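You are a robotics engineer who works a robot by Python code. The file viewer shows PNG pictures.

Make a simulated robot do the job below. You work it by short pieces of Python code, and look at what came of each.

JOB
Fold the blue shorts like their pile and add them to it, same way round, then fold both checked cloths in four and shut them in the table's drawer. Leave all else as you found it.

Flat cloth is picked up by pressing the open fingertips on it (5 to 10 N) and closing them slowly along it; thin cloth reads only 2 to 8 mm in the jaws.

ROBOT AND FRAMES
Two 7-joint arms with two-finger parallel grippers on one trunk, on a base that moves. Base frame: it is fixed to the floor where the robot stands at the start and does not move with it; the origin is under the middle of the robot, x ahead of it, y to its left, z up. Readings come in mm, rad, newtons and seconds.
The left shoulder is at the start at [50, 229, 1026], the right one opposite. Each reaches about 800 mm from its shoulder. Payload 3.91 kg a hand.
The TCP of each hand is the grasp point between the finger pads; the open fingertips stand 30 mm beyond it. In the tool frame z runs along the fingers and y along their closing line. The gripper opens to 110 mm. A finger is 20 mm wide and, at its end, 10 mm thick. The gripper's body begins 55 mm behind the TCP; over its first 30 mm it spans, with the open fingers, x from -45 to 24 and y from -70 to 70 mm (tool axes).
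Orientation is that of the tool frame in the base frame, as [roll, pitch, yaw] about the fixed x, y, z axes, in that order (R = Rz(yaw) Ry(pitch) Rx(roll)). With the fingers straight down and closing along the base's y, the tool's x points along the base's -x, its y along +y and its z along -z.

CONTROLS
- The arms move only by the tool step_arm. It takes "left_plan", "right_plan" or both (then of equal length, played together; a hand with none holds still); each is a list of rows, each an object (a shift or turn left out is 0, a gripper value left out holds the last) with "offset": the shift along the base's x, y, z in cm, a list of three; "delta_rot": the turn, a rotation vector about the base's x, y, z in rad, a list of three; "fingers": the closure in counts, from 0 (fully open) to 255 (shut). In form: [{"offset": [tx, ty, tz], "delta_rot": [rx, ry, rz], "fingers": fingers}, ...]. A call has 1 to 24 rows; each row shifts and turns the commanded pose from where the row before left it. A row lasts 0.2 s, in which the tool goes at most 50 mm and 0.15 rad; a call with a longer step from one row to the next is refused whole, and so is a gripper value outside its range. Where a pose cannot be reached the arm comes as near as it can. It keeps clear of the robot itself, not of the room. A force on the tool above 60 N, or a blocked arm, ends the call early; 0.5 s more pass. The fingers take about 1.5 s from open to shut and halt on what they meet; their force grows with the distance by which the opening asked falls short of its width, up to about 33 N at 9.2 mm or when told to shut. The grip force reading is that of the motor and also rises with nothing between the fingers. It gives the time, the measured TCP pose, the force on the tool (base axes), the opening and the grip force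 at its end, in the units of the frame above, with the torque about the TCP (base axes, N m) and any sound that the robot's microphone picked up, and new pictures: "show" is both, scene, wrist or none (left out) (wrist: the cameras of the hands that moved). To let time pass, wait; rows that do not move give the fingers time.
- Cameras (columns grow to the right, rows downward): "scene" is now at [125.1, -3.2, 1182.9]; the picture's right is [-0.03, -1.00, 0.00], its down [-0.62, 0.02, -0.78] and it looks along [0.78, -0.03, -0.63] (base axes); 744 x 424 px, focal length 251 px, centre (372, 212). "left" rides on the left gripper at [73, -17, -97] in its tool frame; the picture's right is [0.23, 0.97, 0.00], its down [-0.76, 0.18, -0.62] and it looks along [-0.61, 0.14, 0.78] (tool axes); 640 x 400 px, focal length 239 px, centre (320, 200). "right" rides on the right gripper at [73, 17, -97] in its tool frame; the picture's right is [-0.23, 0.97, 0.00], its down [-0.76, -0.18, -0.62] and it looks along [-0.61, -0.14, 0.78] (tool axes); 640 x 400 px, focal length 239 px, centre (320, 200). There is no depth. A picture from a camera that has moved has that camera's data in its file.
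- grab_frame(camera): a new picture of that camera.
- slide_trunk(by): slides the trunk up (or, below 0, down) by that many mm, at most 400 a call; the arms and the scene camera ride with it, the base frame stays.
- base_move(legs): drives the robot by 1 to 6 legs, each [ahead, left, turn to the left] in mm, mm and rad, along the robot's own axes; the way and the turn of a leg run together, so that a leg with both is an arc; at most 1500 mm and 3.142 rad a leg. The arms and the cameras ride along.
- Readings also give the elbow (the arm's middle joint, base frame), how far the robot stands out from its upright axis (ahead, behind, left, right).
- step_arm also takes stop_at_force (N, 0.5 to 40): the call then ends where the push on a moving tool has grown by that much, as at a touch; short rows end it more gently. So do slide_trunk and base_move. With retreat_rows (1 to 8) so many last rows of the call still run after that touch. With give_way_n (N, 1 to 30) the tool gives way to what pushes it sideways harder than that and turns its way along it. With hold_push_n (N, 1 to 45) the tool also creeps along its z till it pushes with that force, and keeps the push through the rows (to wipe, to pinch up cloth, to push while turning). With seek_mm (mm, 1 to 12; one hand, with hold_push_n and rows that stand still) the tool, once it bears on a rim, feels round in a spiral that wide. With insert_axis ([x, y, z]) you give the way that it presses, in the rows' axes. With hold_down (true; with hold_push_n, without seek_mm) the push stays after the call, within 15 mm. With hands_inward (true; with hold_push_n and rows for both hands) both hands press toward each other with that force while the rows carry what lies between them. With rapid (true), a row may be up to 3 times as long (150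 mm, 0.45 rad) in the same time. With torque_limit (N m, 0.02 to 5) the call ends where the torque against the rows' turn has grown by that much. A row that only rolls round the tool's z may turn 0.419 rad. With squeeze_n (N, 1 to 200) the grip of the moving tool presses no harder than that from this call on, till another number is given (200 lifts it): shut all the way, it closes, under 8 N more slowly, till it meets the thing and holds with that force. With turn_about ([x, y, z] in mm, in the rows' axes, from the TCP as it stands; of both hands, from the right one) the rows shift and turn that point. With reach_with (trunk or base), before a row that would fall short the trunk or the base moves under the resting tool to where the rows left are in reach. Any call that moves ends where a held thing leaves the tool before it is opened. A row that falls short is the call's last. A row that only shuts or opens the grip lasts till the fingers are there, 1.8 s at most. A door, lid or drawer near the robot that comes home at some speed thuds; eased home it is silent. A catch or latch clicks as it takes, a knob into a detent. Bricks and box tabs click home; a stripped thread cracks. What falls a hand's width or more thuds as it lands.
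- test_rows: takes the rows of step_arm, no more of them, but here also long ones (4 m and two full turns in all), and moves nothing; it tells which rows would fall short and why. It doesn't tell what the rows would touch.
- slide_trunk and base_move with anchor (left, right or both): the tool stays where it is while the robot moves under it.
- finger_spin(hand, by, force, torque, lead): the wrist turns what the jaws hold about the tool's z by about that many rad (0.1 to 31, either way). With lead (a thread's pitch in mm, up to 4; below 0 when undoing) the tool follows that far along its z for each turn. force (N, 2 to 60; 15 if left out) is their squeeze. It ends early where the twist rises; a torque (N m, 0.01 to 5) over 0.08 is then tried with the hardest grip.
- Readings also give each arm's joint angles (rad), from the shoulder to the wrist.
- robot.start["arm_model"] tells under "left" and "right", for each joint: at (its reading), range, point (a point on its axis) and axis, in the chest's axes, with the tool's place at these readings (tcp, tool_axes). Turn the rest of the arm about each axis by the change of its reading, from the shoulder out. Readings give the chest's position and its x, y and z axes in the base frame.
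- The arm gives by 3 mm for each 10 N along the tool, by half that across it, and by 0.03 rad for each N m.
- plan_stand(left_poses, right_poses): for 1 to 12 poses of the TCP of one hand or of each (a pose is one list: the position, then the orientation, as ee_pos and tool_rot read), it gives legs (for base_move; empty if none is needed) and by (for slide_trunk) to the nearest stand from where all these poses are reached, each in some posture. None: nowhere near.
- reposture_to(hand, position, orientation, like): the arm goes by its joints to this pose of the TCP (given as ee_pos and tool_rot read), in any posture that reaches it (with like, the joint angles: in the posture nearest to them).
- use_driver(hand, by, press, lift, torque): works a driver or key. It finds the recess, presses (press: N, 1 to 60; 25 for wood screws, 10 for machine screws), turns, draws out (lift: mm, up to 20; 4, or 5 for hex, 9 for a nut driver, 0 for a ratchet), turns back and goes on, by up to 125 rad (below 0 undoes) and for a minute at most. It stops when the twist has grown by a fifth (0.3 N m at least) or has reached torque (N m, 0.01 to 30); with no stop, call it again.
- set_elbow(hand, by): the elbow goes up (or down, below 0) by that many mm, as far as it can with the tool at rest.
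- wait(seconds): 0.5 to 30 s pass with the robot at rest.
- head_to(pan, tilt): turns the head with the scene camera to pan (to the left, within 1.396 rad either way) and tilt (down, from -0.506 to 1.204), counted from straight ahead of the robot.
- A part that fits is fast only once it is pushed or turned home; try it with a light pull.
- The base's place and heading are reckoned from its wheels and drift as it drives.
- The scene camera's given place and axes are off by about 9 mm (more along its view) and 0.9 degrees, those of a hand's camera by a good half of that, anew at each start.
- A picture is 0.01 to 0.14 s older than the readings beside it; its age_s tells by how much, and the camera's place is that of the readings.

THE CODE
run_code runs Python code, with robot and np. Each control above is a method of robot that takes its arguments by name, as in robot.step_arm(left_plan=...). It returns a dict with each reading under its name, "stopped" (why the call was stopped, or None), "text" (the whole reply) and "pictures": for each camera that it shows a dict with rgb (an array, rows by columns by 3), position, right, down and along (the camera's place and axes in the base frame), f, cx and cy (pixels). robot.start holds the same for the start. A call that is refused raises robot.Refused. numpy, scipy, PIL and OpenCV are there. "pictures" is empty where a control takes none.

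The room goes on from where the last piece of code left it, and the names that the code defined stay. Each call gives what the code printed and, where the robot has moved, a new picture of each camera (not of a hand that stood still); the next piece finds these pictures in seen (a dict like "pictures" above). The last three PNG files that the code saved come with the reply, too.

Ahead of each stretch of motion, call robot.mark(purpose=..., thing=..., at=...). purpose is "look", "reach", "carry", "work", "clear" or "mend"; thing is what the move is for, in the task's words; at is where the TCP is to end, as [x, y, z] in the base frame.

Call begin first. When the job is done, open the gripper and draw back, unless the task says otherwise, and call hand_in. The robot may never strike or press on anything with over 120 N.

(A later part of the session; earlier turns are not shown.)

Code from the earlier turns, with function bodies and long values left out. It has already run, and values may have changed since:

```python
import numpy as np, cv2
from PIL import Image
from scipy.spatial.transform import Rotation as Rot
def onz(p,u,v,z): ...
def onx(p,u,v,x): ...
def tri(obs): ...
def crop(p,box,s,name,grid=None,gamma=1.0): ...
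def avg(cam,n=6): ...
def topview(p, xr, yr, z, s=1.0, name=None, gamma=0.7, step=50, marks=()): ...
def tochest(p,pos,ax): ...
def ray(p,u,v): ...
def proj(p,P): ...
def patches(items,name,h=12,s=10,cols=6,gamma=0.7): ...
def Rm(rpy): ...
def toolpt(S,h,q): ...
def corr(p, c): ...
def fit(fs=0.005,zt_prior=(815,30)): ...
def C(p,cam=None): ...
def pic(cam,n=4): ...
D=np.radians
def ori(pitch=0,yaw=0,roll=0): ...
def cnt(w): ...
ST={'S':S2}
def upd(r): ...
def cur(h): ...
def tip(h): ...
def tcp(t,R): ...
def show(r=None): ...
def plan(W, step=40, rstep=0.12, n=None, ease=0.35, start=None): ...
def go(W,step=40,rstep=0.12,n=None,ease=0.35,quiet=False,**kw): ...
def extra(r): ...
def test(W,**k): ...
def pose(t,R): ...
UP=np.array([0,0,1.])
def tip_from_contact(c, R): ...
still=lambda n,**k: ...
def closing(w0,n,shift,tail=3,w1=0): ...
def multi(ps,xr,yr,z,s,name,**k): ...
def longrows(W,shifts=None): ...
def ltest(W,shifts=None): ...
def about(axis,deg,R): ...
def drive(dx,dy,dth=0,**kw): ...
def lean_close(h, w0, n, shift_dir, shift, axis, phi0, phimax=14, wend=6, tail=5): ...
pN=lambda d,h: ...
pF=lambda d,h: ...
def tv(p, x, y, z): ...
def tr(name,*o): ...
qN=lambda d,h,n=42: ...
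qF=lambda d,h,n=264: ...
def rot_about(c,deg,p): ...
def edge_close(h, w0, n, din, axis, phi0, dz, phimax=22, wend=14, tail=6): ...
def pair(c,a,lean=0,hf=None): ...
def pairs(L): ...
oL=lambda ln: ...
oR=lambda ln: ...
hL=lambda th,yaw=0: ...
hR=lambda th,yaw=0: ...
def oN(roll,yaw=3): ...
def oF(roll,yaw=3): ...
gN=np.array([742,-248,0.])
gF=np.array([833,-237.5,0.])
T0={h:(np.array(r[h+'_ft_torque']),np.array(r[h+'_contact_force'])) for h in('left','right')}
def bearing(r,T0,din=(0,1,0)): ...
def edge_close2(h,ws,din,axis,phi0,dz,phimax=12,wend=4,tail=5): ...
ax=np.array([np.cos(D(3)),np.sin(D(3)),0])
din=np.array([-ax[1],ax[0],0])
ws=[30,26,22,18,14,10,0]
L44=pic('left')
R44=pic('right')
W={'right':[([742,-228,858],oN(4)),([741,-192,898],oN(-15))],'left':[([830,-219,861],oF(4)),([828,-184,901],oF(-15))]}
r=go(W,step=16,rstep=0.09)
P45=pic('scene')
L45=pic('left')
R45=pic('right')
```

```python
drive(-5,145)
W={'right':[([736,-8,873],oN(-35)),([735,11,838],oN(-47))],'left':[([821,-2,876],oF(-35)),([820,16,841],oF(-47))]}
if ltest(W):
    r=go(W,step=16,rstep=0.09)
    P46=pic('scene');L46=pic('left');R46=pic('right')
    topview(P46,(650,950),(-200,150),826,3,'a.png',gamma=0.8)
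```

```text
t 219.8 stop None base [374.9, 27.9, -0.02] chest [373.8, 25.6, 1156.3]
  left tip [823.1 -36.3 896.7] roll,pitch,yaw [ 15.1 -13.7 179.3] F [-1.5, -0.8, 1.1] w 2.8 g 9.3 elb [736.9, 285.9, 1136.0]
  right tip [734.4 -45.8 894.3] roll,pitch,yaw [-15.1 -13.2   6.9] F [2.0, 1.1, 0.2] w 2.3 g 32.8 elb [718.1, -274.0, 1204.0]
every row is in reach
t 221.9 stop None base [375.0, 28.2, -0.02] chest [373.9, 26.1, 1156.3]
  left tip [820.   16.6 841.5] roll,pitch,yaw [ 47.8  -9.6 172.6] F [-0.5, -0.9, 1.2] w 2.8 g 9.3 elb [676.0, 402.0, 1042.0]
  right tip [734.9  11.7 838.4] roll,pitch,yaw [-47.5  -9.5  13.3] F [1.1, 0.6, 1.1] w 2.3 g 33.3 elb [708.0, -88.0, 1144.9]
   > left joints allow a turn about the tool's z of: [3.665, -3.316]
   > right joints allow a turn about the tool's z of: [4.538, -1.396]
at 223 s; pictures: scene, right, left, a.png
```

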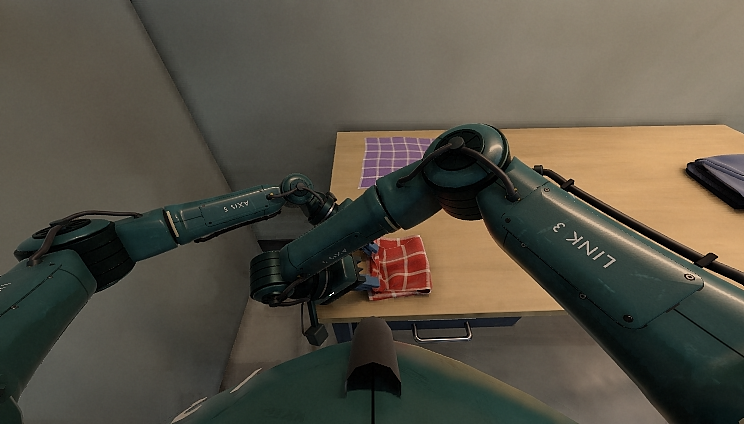

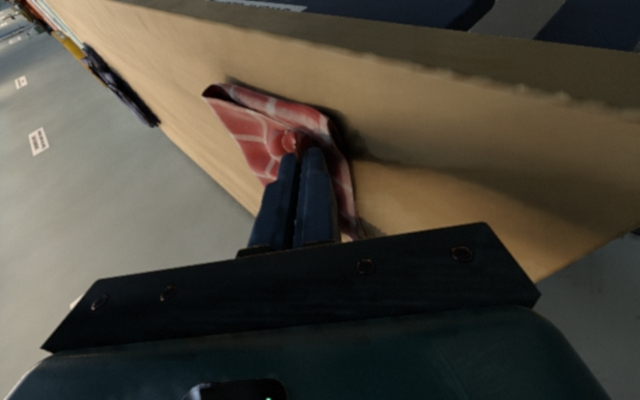

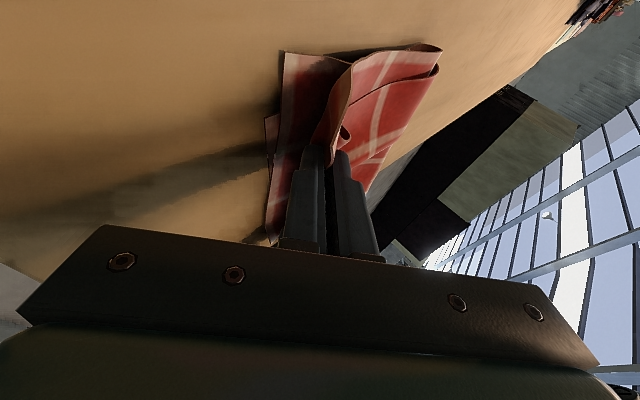

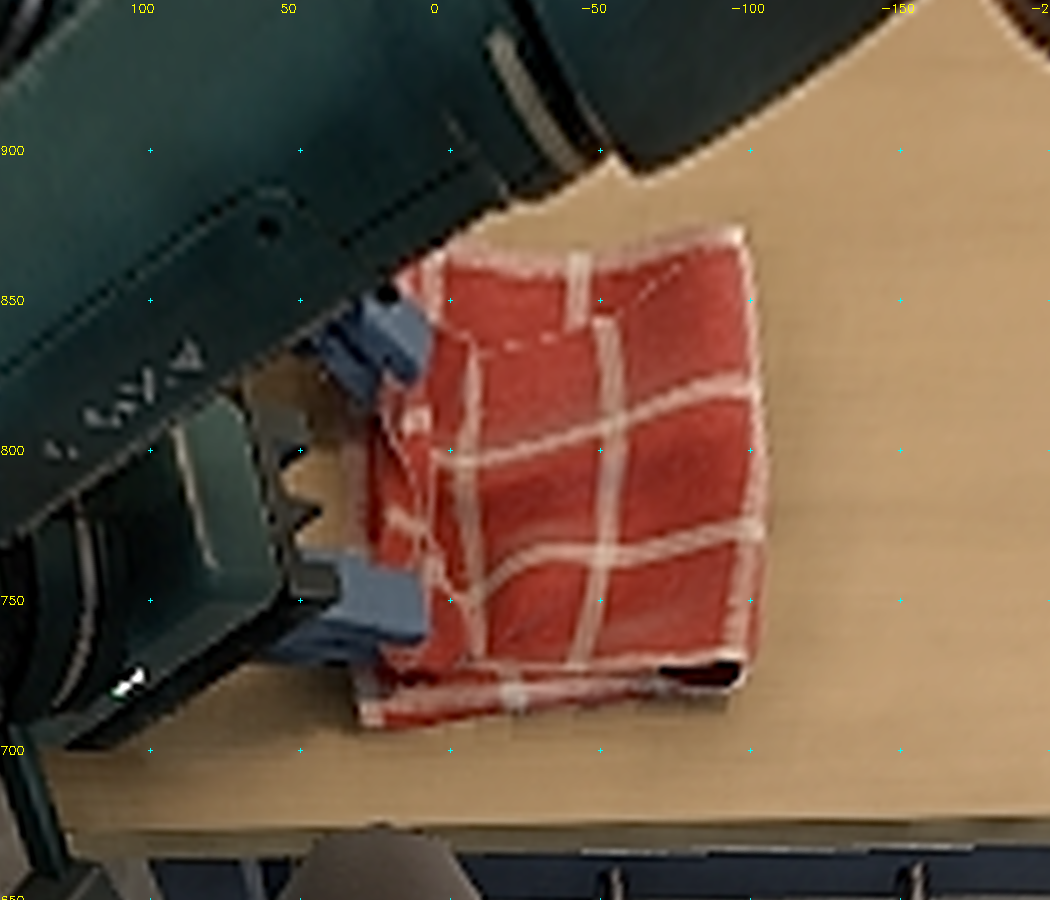

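```python
robot.mark(purpose="clear",thing="red checked cloth",at=[860,90,960])
r=upd(robot.step_arm(left_plan=[dict(offset=[0,.1,.2],fingers=cnt(w)) for w in(14,24,30)],right_plan=[dict(offset=[0,.1,.2],fingers=cnt(w)) for w in(14,24,30)]))
W={'right':[([733,42,852],oN(-44),30),([730,40,910],oN(-25),32),([760,-120,960],hR(-5,0),34),([830,-260,965],hR(0,-20),34)],
   'left':[([824,47,855],oF(-44),30),([850,70,910],oF(-25),32),([900,90,950],hL(5,0),34),([930,100,955],hL(0,20),34)]}
if ltest(W):
    r=go(W,step=32)
    P47=pic('scene');L47=pic('left');R47=pic('right')
    multi([P47,L47,R47],(680,910),(-180,120),826,2.4,'a.png',gamma=0.8)
```

```text
every row is in reach
t 228.3 stop None base [375.0, 28.2, -0.02] chest [373.9, 26.2, 1156.7]
  left tip [930.2  99.8 955.6] roll,pitch,yaw [   0.5    0.1 -160. ] F [0.3, -0.2, 0.5] w 32.9 g 0.0 elb [729.0, 325.0, 1186.9]
  right tip [ 830.2 -260.7  964.6] roll,pitch,yaw [  0.4  -0.1 -19.8] F [0.5, 1.2, 0.0] w 32.9 g 0.1 elb [599.0, -454.9, 1185.8]
   > left joints allow a turn about the tool's z of: [4.189, -1.745]
   > right joints allow a turn about the tool's z of: [5.061, -0.873]
at 228 s; pictures: scene, right, left, a.png
```

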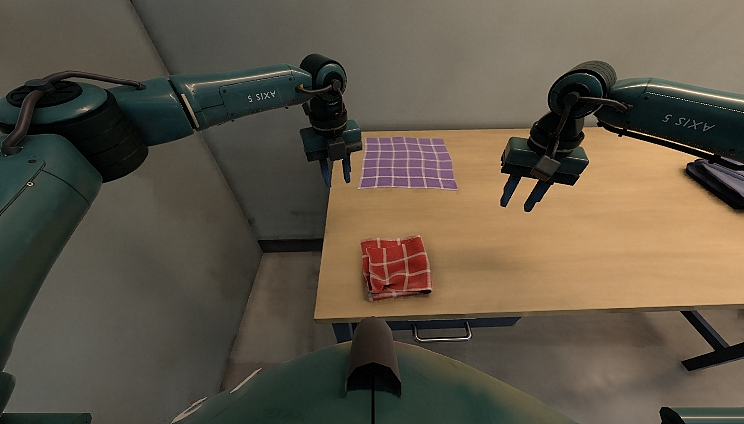

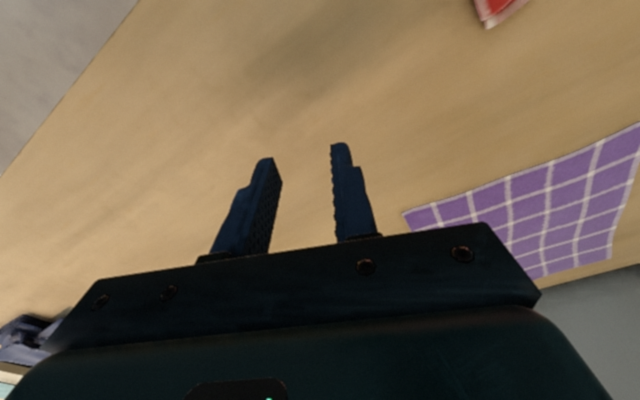

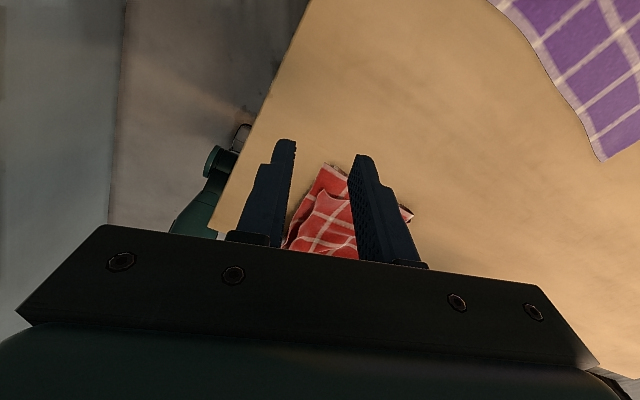

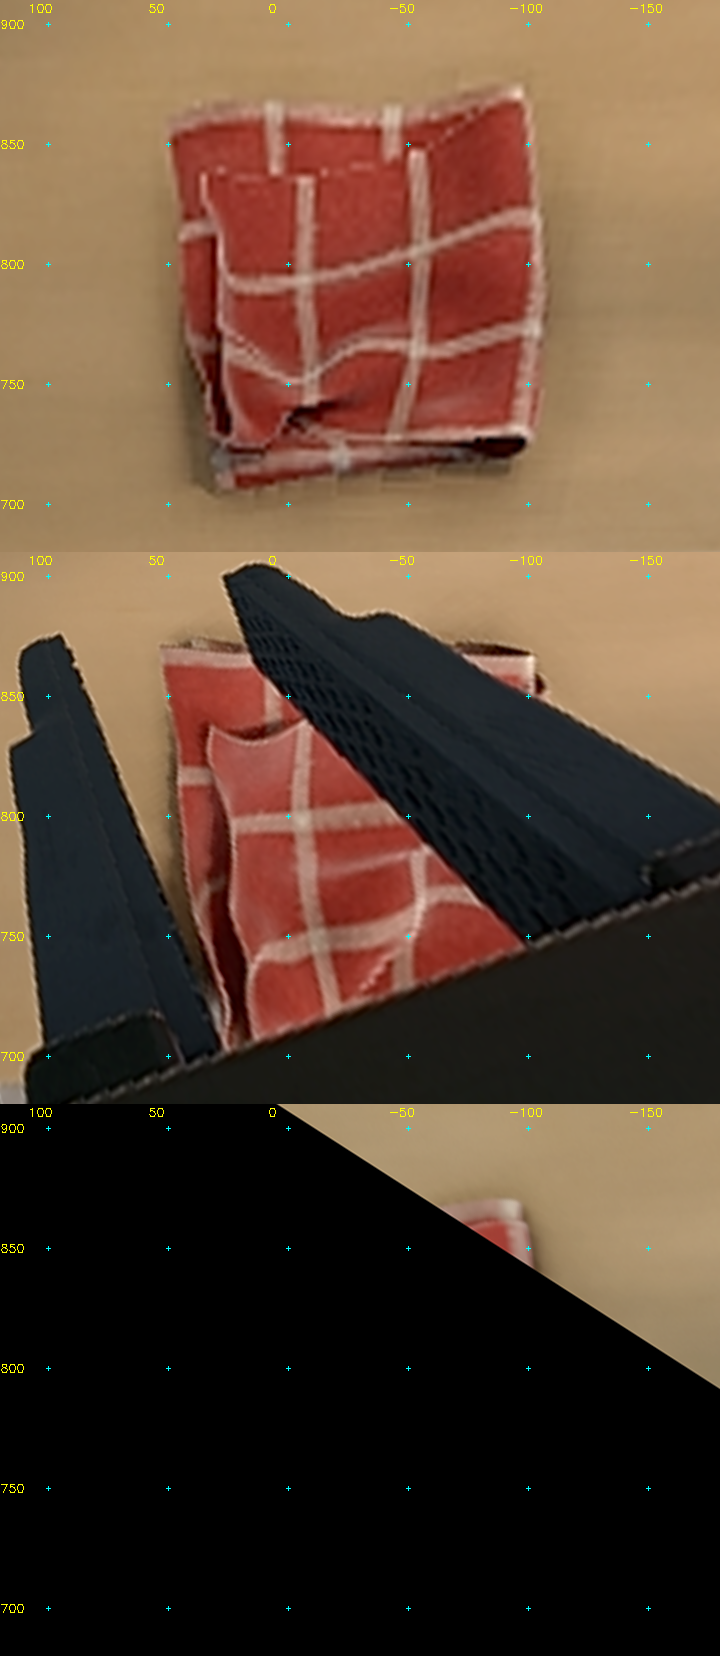

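```python
crop(P47,(345,220,450,315),8,'b.png',None,0.8)
robot.mark(purpose="reach",thing="purple checked cloth, near corners",at=[1080,40,855])
drive(80,-135)
P48=pic('scene')
topview(P48,(1000,1420),(-330,150),819,2,'a.png',gamma=0.8)
```

```text
t 230.2 stop None base [456.4, -109.5, -0.019] chest [452.8, -108.2, 1156.6]
  left tip [1008.9  -35.2  956. ] roll,pitch,yaw [   0.5    0.1 -160.2] F [0.5, -0.2, 0.5] w 32.9 g 0.1 elb [809.1, 189.9, 1187.1]
  right tip [ 908.7 -395.2  965.1] roll,pitch,yaw [  0.3  -0.2 -19.9] F [-0.1, 0.7, 0.6] w 32.9 g 0.1 elb [677.9, -590.0, 1186.0]
at 230 s; pictures: scene, right, left, b.png, a.png
```

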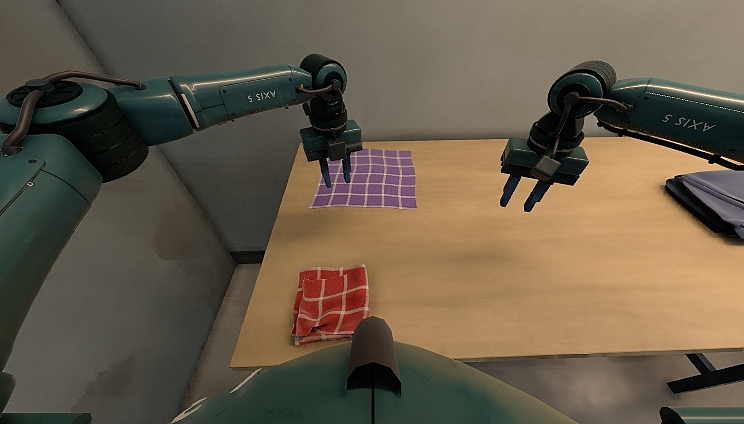

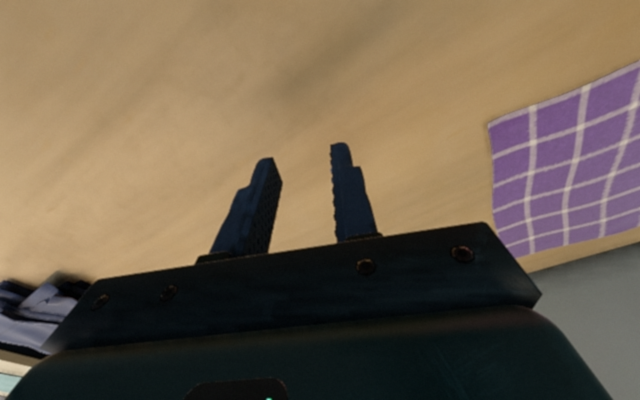

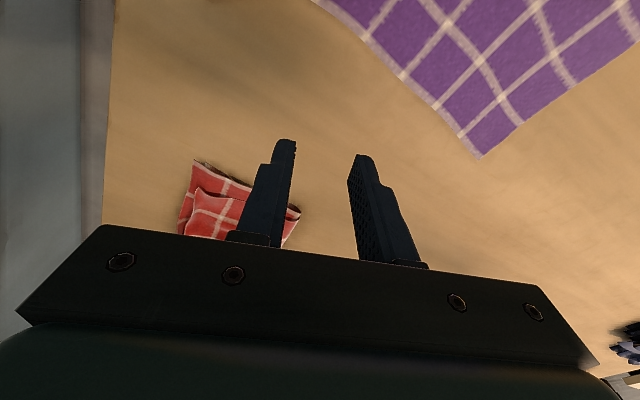

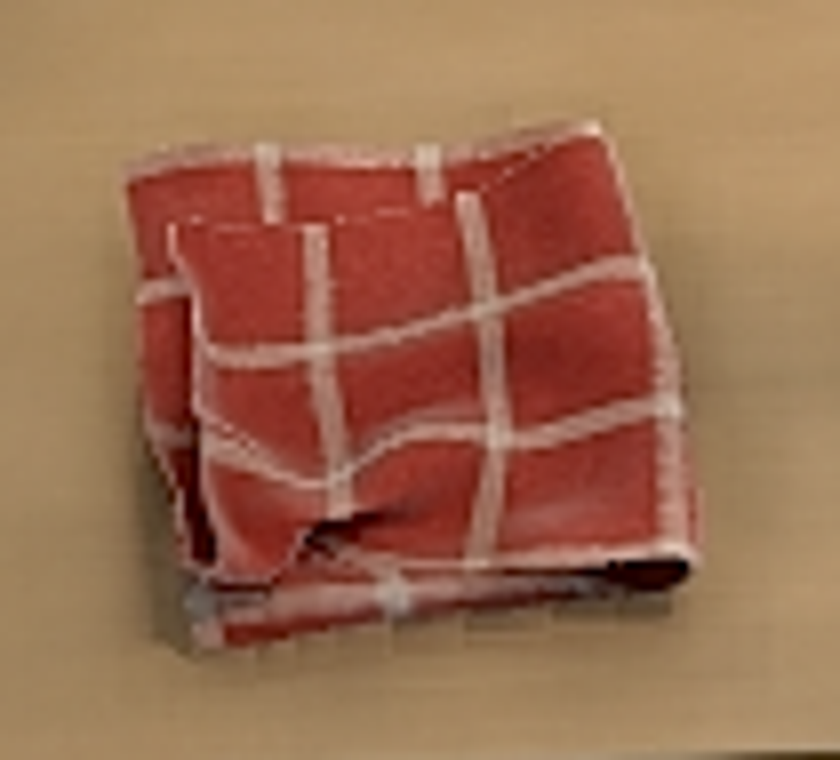

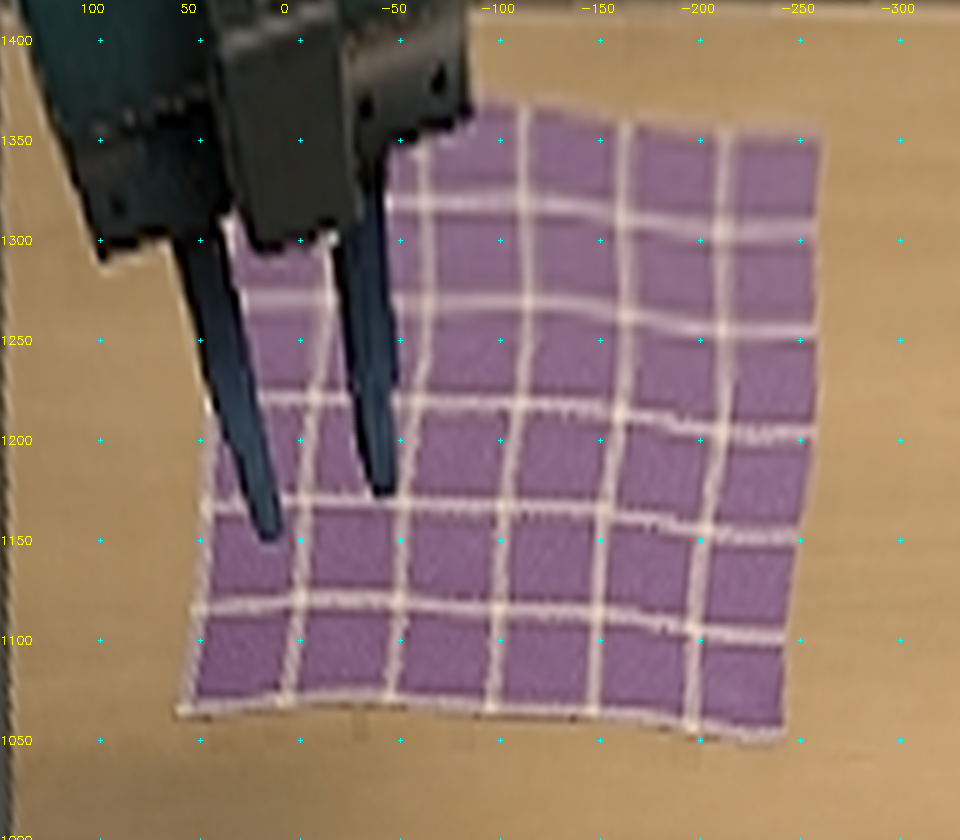

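```python
def eL(lean,yaw=-3): return Rot.from_euler('z',D(yaw)).as_matrix()@about([0,-1,0],lean,ori(0,270))
def eR(lean,yaw=-3): return Rot.from_euler('z',D(yaw)).as_matrix()@about([0,-1,0],lean,ori(0,-90))
pl_=np.array([1077,36,0.]); pr_=np.array([1063,-220,0.])
W={'left':[([1050,10,915],ori(0,238),34),(pl_+UP*855,eL(2),34)],'right':[([1000,-290,915],ori(0,-60),34),(pr_+UP*852,eR(2),34)]}
W2={'left':[(pl_+UP*822,eL(10)),([1040,36,960],eL(5)),([900,36,1145],eL(0))],'right':[(pr_+UP*820,eR(10)),([1026,-220,960],eR(5)),([886,-220,1143],eR(0))]}
if ltest({h:W[h]+W2[h] for h in W}):
    r=go(W,step=32,rstep=0.13)
    L49=pic('left');R49=pic('right')
    a=topview(L49,(1020,1130),(-20,100),819.5,5,None,gamma=0.7,step=20,marks=[pl_-[17,0,0]]);b=topview(R49,(1020,1130),(-280,-160),819,5,None,gamma=0.7,step=20,marks=[pr_-[17,0,0]])
    Image.fromarray(np.hstack([a,b])).save('a.png')
```

```text
every row is in reach
t 233.6 stop None base [456.6, -109.9, -0.021] chest [453.4, -108.8, 1156.6]
  left tip [1077.1   36.5  854.8] roll,pitch,yaw [  1.8  -0.1 -92.9] F [0.6, -0.1, 0.5] w 32.9 g 0.0 elb [811.9, 180.2, 1131.9]
  right tip [1063.2 -221.1  852.1] roll,pitch,yaw [  2.1  -0.1 -92.9] F [0.4, 0.8, 0.5] w 32.9 g 0.0 elb [805.0, -378.0, 1126.8]
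   > left joints allow a turn about the tool's z of: [5.061, -0.873]
   > right joints allow a turn about the tool's z of: [3.84, -2.094]
at 234 s; pictures: scene, right, left, a.png
```

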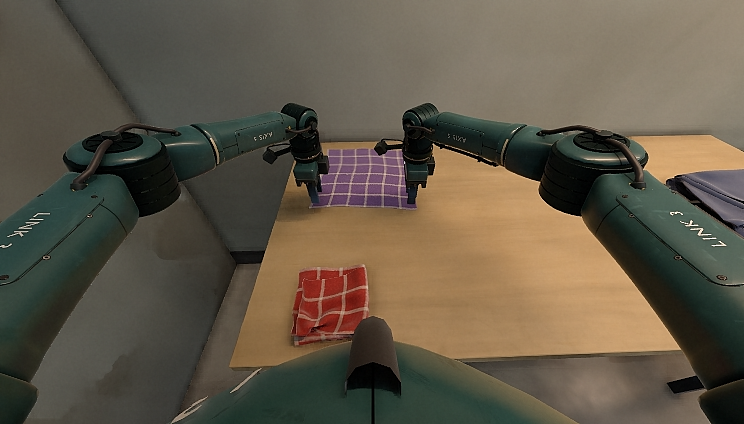

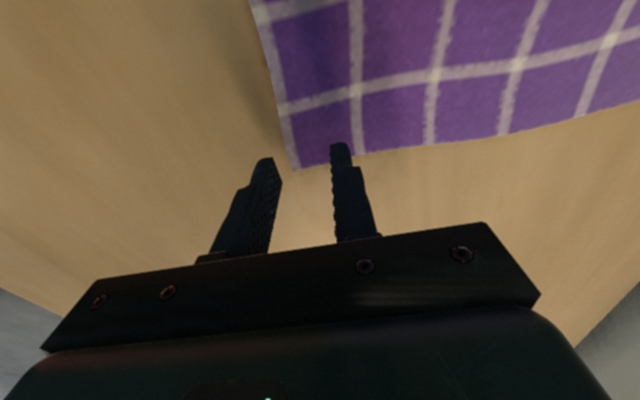

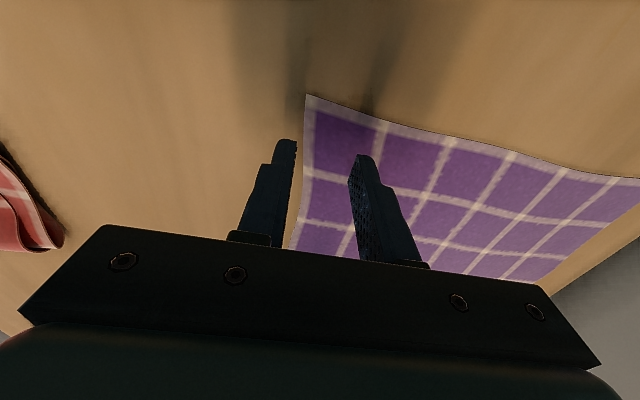

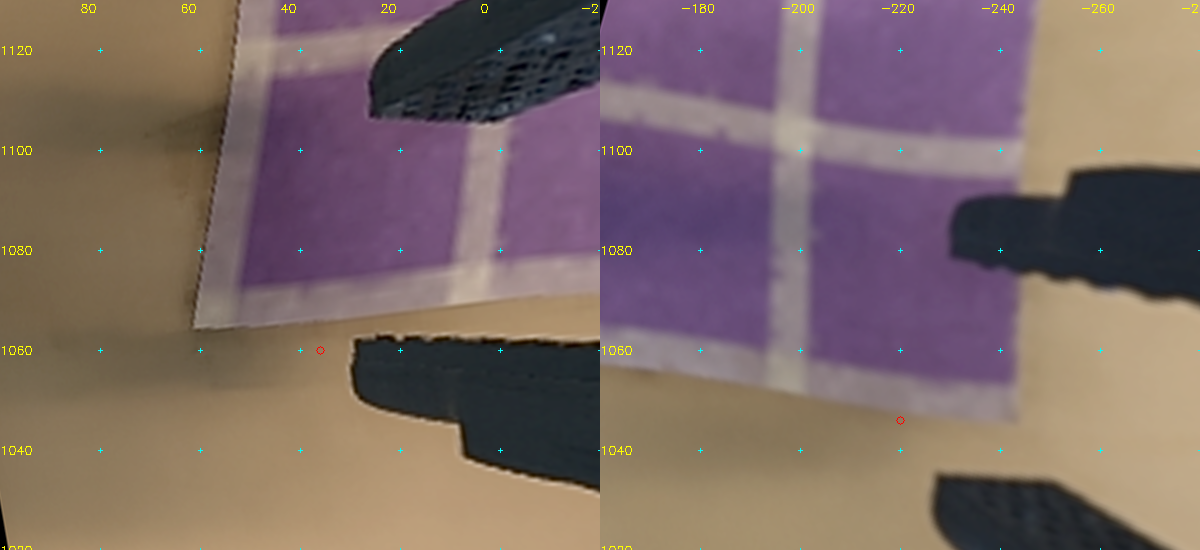

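```python
import inspect
show()
```

```text
t 233.6 stop None base [456.6, -109.9, -0.021] chest [453.4, -108.8, 1156.6]
  left tip [1077.1   36.5  854.8] roll,pitch,yaw [  1.8  -0.1 -92.9] F [0.6, -0.1, 0.5] w 32.9 g 0.0 elb [811.9, 180.2, 1131.9]
  right tip [1063.2 -221.1  852.1] roll,pitch,yaw [  2.1  -0.1 -92.9] F [0.4, 0.8, 0.5] w 32.9 g 0.0 elb [805.0, -378.0, 1126.8]
at 234 s; pictures: none, as the robot has not moved
```

```python
ps=pic('scene'); pl=pic('left'); pr=pic('right')
crop(ps,(0,0,744,424),1.6,'a.png',gamma=0.8)
topview(ps,(650,1450),(-650,350),818,1.1,'b.png',marks=[tip('left'),tip('right')])
Image.fromarray(np.hstack([topview(pl,(980,1200),(-60,130),819,3,None,step=20,marks=[tip('left')]),topview(pr,(980,1200),(-310,-120),819,3,None,step=20,marks=[tip('right')])])).save('c.png')
```

```text
at 234 s; pictures: a.png, b.png, c.png
```

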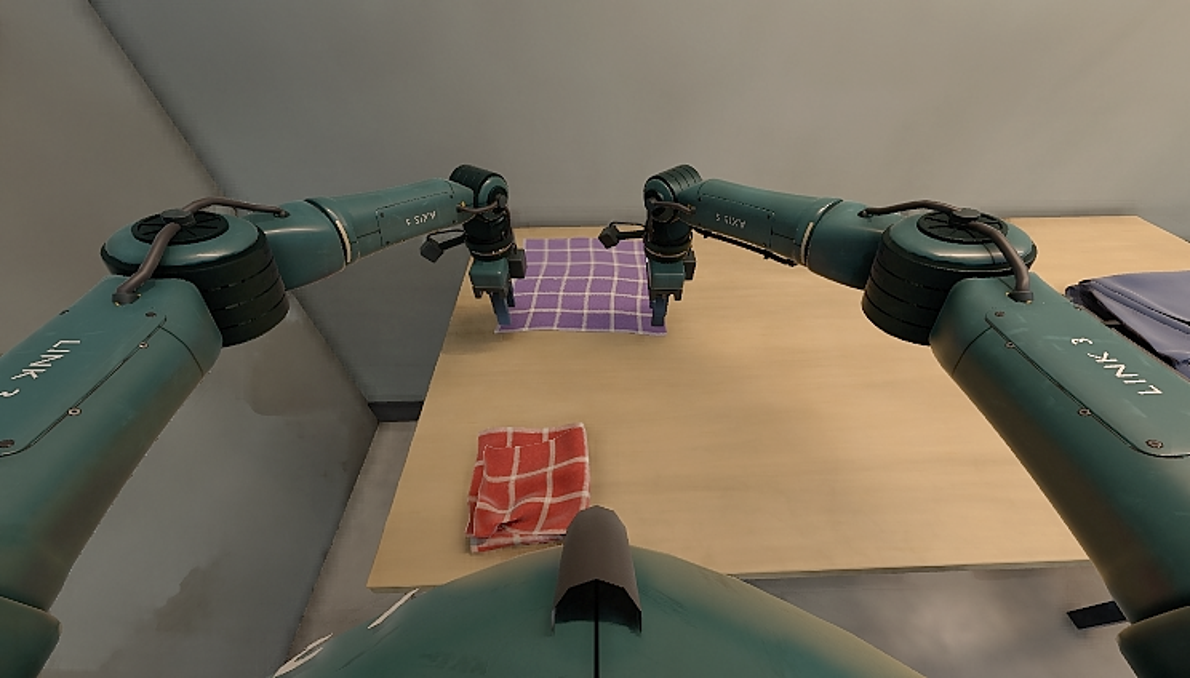

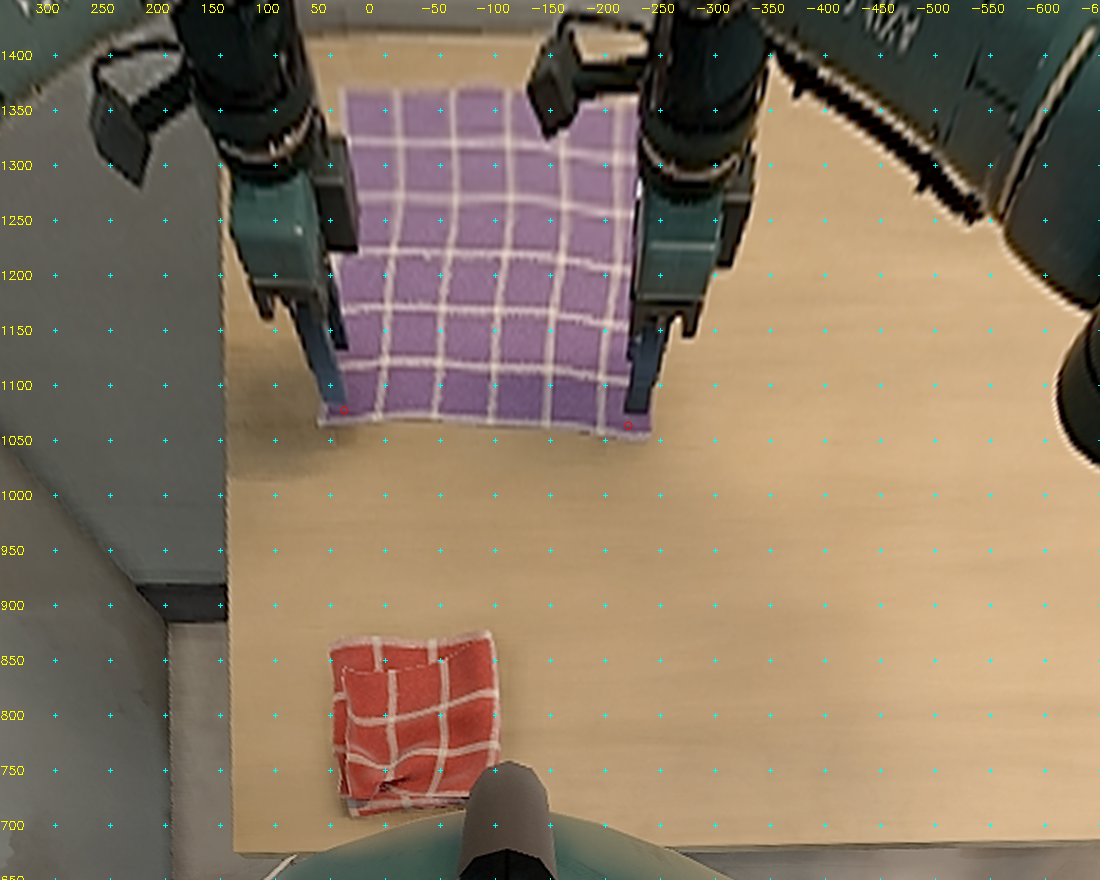

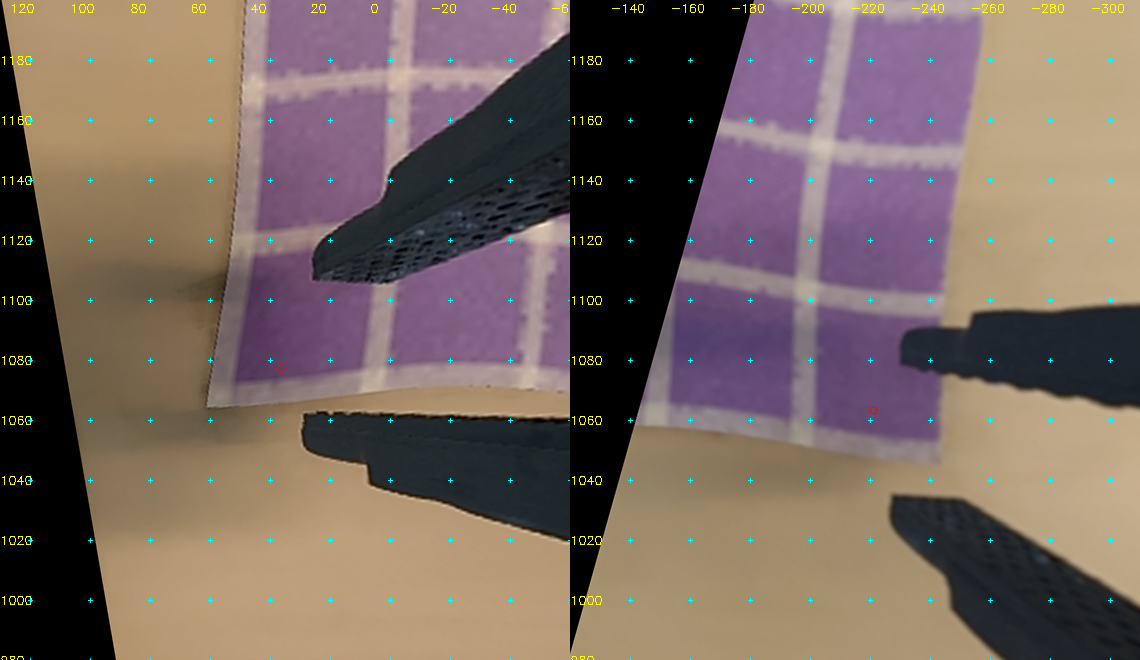

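```python
robot.mark(purpose='reach',thing='purple checked cloth',at=[1080,37,851])
r=go({'left':[((1080,37,826),eL(2))],'right':[((1061,-221,823),eR(2))]},step=12)
T0={h:(np.array(r[h+'_ft_torque']),np.array(r[h+'_contact_force'])) for h in('left','right')}
r=upd(robot.step_arm(left_plan=still(7),right_plan=still(7),hold_push_n=8,insert_axis=[0,0,-1])); show(); extra(r); bearing(r,T0)
pl=pic('left'); pr=pic('right')
Image.fromarray(np.hstack([topview(pl,(1000,1160),(-30,110),821,4,None,step=20,marks=[tip('left')]),topview(pr,(1000,1160),(-290,-150),819,4,None,step=20,marks=[tip('right')])])).save('c.png')
```

```text
t 234.7 stop None base [456.6, -109.9, -0.021] chest [453.3, -108.7, 1156.6]
  left tip [1080.2   36.7  825.7] roll,pitch,yaw [  2.3  -0.1 -93. ] F [0.0, -0.2, 0.3] w 32.9 g 0.1 elb [810.9, 170.9, 1115.9]
  right tip [1061.5 -221.   822.3] roll,pitch,yaw [  2.1  -0.1 -92.9] F [0.3, 0.2, 0.6] w 32.9 g 0.1 elb [803.9, -374.0, 1111.0]
   > left joints allow a turn about the tool's z of: [5.061, -0.873]
   > right joints allow a turn about the tool's z of: [3.84, -2.094]
t 236.2 stop None base [456.6, -109.9, -0.021] chest [451.9, -108.8, 1156.7]
  left tip [1080.2   37.   824.3] roll,pitch,yaw [  2.3   0.  -92.9] F [0.4, 0.4, 7.6] w 32.9 g 0.0 elb [812.0, 168.8, 1115.0]
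  right tip [1061.2 -220.9  819.1] roll,pitch,yaw [  2.1   0.1 -92.9] F [0.4, 0.0, 8.4] w 32.9 g 0.6 elb [804.0, -372.0, 1108.1]
   > left joints allow a turn about the tool's z of: [5.061, -0.873]
   > right joints allow a turn about the tool's z of: [3.84, -2.094]
left centre of push from tip centre x,y: -21 7 [0.4 0.6 7.3]
right centre of push from tip centre x,y: -27 -8 [ 0.1 -0.2  7.8]
at 236 s; pictures: scene, right, left, c.png
```

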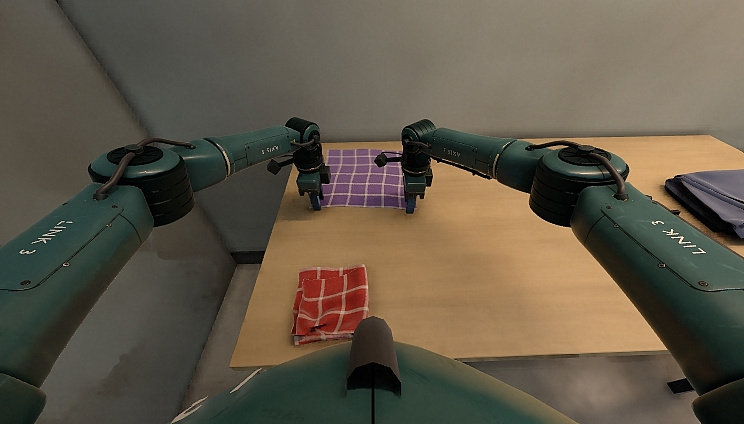

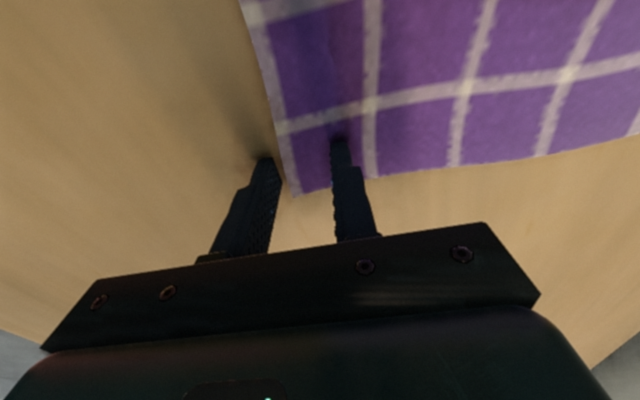

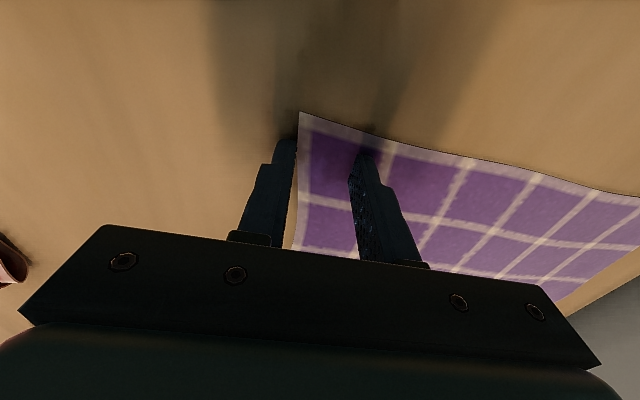

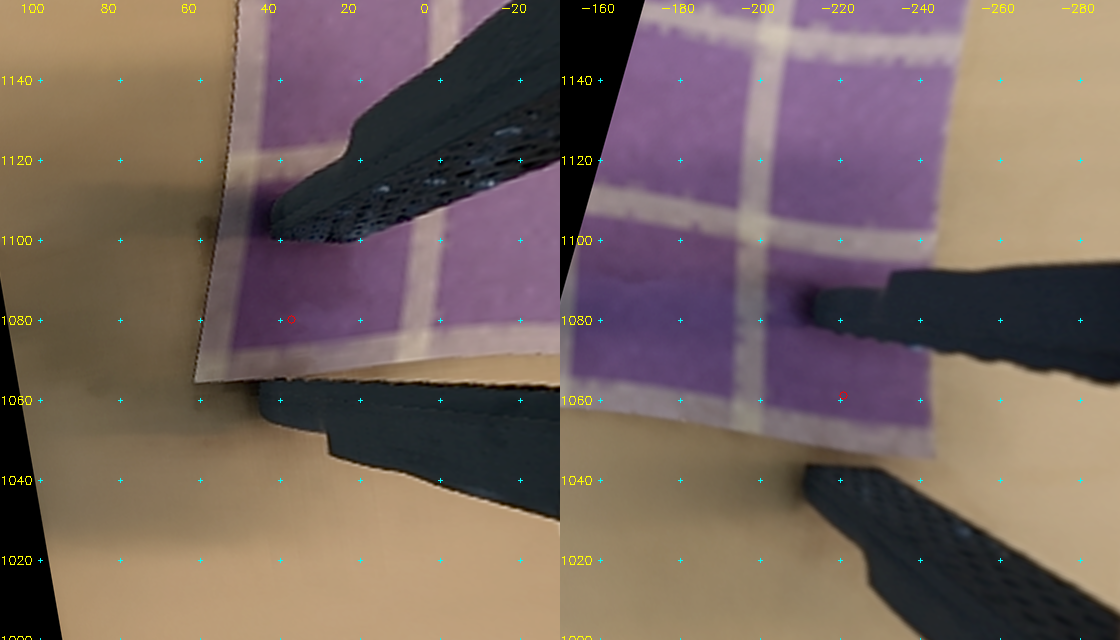

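```python
def edge_close3(h,ws,din,axis,phi0,dz,phimax=12,wend=4,tail=5):
    p,R=cur(h); t0=p+30*R[:,2]; din=np.array(din,float); w0=ST['S'][h+'_width']
    yh=lambda phi:Rot.from_rotvec(np.array(axis)*D(phi)).apply(din)
    inner=t0+yh(phi0)*w0/2; rows=[]; pp,Rp=p,R; wp=w0
    for w in list(ws)+[0]:
        wl=max(wend,0.3*w+0.7*wp); wp=w
        phi=min(phimax,np.degrees(np.arcsin(dz/(wl+10))))
        Rn=about(axis,phi-phi0,R); pn=tcp(inner-yh(phi)*wl/2,Rn)
        rows.append(dict(offset=[float(x) for x in (pn-pp)/10],delta_rot=[float(x) for x in Rot.from_matrix(Rn@Rp.T).as_rotvec()],fingers=cnt(w))); pp,Rp=pn,Rn
    return rows+still(tail,fingers=255)
din=[np.cos(D(-3)),np.sin(D(-3)),0]; ax=[np.sin(D(-3)),-np.cos(D(-3)),0]
a=edge_close3('left',[33,30,26,22,18,14,10],din,ax,2.3,1.0); b=edge_close3('right',[33,30,26,22,18,14,10],din,ax,2.1,1.0)
for x in a: print(x)
robot.mark(purpose='reach',thing='purple checked cloth',at=[1093,36,853])
r=upd(robot.step_arm(left_plan=a,right_plan=b)); show(); extra(r)
```

```text
{'offset': [0.04806901620117969, -0.002519190391424786, 0.029289205656584726], 'delta_rot': [0.0008816898169285085, 0.01682364391299093, -1.8097714965173866e-18], 'fingers': 178}
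{'offset': [0.04007339753304677, -0.0021001577730338284, 0.0001965803409802902], 'delta_rot': [-2.4041162658594326e-05, -0.0004587327108205488, -8.453529731603783e-19], 'fingers': 185}
{'offset': [0.15874703977285662, -0.00831957982225191, 0.0008572586588684317], 'delta_rot': [-0.0001057629495177695, -0.002018077296245851, 1.6492536801857146e-18], 'fingers': 195}
{'offset': [0.19088455883565986, -0.010003835827999552, 0.0012349099387733986], 'delta_rot': [-0.00015509960876565005, -0.002959476835070542, 3.359814042802085e-18], 'fingers': 204}
{'offset': [0.18858189024404054, -0.009883158080688759, 0.0015181444725499206], 'delta_rot': [-0.0001954041989405745, -0.0037285342293411298, -2.6035471008120717e-18], 'fingers': 213}
{'offset': [0.18524497735713794, -0.009708277886625183, 0.0019088698979089712], 'delta_rot': [-0.00025376958869904957, -0.004842212209155141, 9.554039687562713e-19], 'fingers': 223}
{'offset': [0.18014539427078943, -0.009441020061800743, 0.0024665438052807074], 'delta_rot': [-0.00034288563347349173, -0.006542647640565964, -2.6946428408003433e-18], 'fingers': 232}
{'offset': [0.24476369264277764, -0.012827521580523183, 0.005153820907173668], 'delta_rot': [-0.000784190597364812, -0.014963247977549197, -7.128048972312265e-19], 'fingers': 255}
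{'offset': [0, 0, 0], 'fingers': 255}
{'offset': [0, 0, 0], 'fingers': 255}
{'offset': [0, 0, 0], 'fingers': 255}
{'offset': [0, 0, 0], 'fingers': 255}
{'offset': [0, 0, 0], 'fingers': 255}
t 238.9 stop None base [456.6, -109.9, -0.021] chest [451.9, -108.9, 1156.7]
  left tip [1092.8   35.6  824.3] roll,pitch,yaw [  3.4   0.1 -93.1] F [-1.7, -1.4, 6.5] w 3.0 g 4.1 elb [813.0, 155.1, 1111.9]
  right tip [1073.4 -220.4  819.6] roll,pitch,yaw [  3.4   0.  -92.7] F [-0.3, 0.9, 6.0] w 2.8 g 9.6 elb [805.0, -360.0, 1107.0]
   > left joints allow a turn about the tool's z of: [4.887, -0.873]
   > right joints allow a turn about the tool's z of: [3.84, -1.92]
at 239 s; pictures: scene, right, left
```

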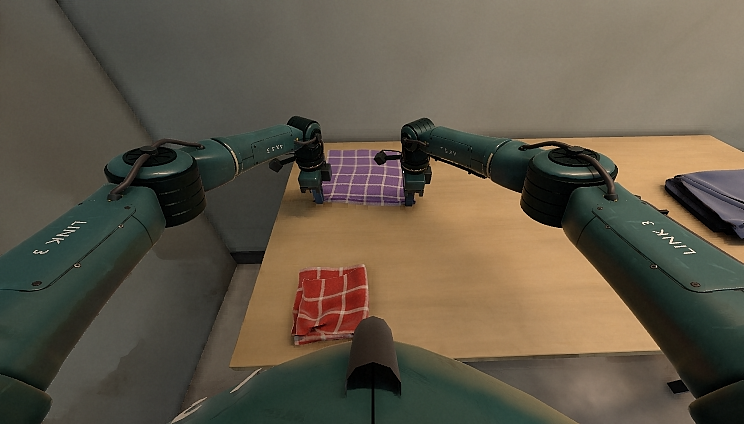

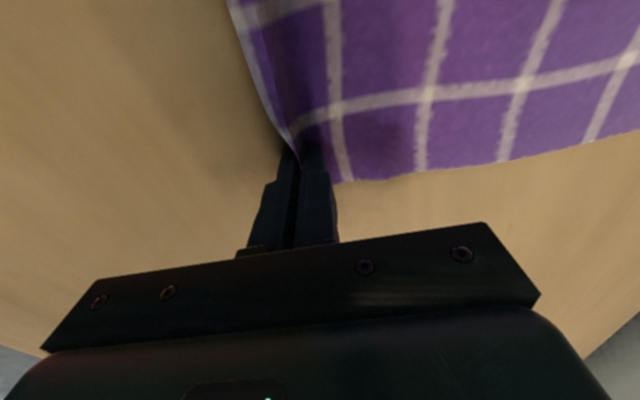

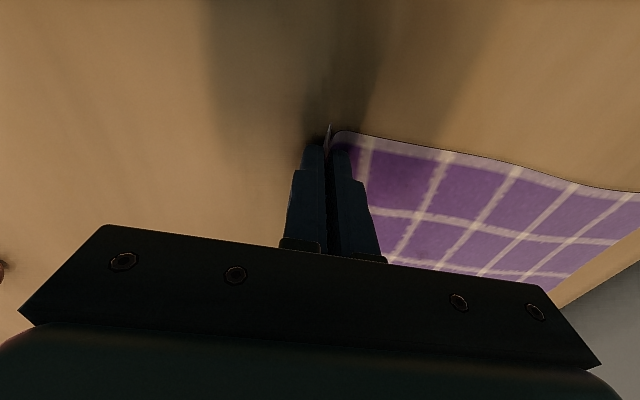

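```python
pl=pic('left'); pr=pic('right')
crop(pl,(270,100,430,240),5,'a.png',gamma=0.6); crop(pr,(230,70,390,210),5,'b.png',gamma=0.6)
print(tip('left'),tip('right'),np.linalg.norm(tip('left')-tip('right')))
```

```text
[1092.8   35.6  824.3] [1073.4 -220.4  819.6] 256.7247153842431
at 239 s; pictures: a.png, b.png
```

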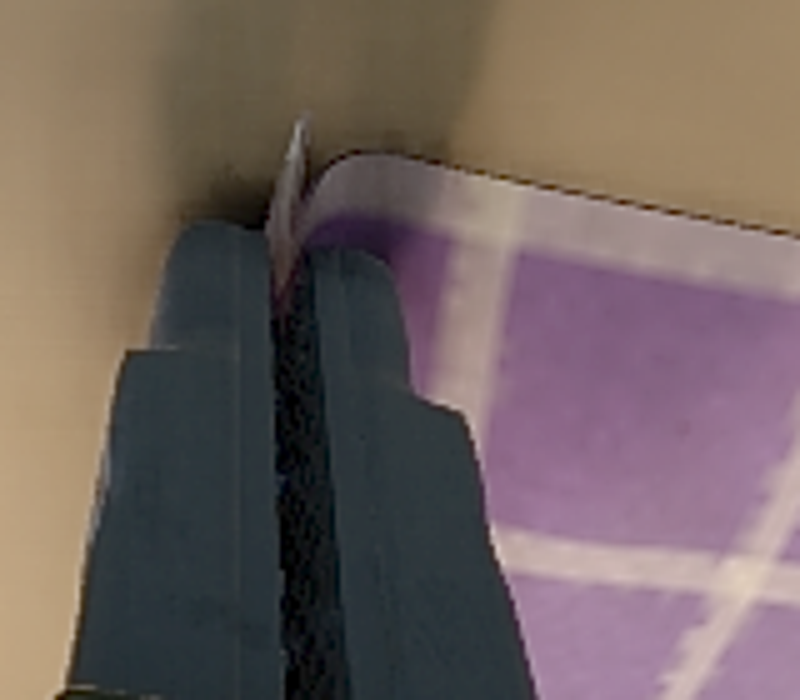

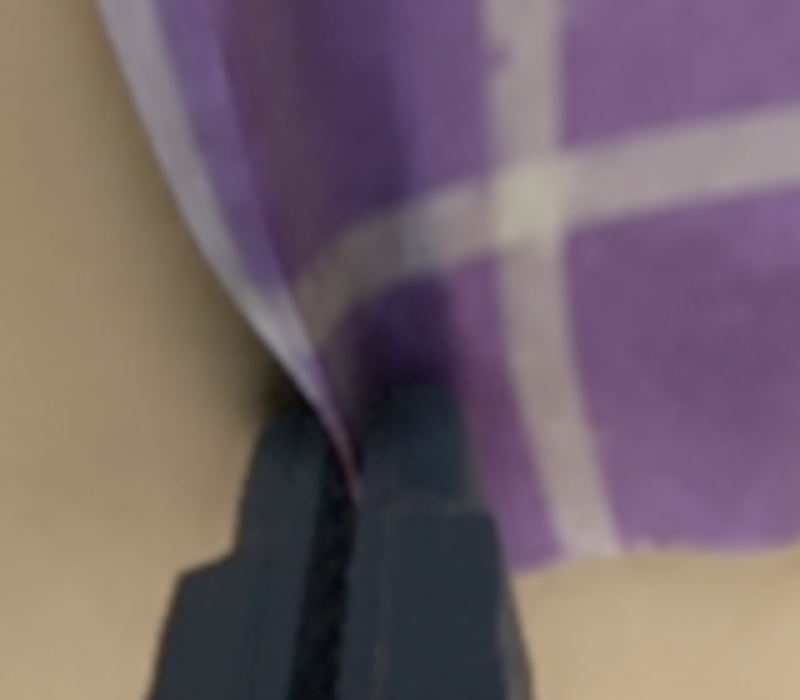

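```python
def pair(x,yc,z,lean,yaw=0,half=127):
    e=np.array([-np.sin(D(yaw)),np.cos(D(yaw)),0]); c=np.array([x,yc,z],float)
    return (c+e*half+[0,0,1.5],eL(lean,yaw)),(c-e*half-[0,0,1.5],eR(lean,yaw))
def WW(lst):
    pr_=[pair(*a) for a in lst]; return {'left':[p[0] for p in pr_],'right':[p[1] for p in pr_]}
W=WW([(1070,-91,900,8,-3),(1020,-86,1020,15,-2),(930,-78,1135,20,0)])
ltest(W)
```

```text
every row is in reach
at 239 s; pictures: scene
```

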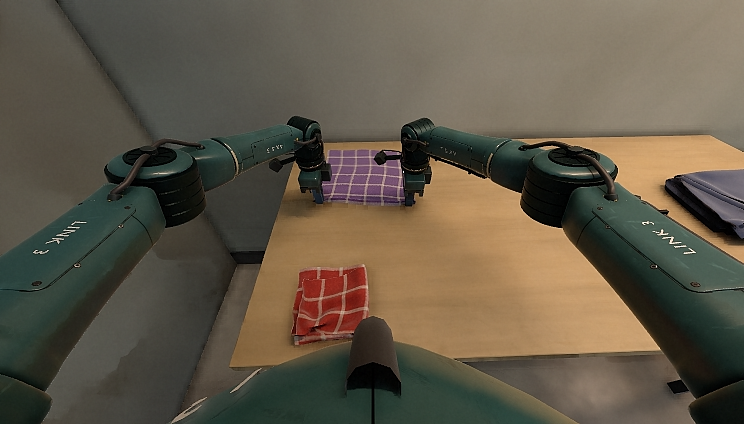

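```python
W=WW([(1072,-91,900,8,-3.5),(1030,-86,1020,15,-2),(960,-78,1135,22,0)])
if ltest(W):
    robot.mark(purpose='carry',thing='purple checked cloth',at=[950,-78,1163])
    r=go(W,step=25)
    ps=pic('scene'); crop(ps,(200,40,560,380),2.5,'a.png',gamma=0.8)
```

```text
every row is in reach
t 243.5 stop None base [456.6, -109.9, -0.021] chest [453.1, -108.9, 1157.0]
  left tip [ 960.5   49.9 1132.3] roll,pitch,yaw [ 21.8   0.  -90.1] F [0.3, 0.1, 0.2] w 2.1 g 33.7 elb [730.1, 303.0, 1271.0]
  right tip [ 960.4 -204.7 1128.7] roll,pitch,yaw [ 21.9   0.4 -90. ] F [0.1, 0.7, 0.3] w 2.8 g 9.4 elb [752.0, -473.0, 1277.2]
   > left joints allow a turn about the tool's z of: [5.585, -0.349]
   > right joints allow a turn about the tool's z of: [3.316, -2.443]
at 244 s; pictures: scene, right, left, a.png
```

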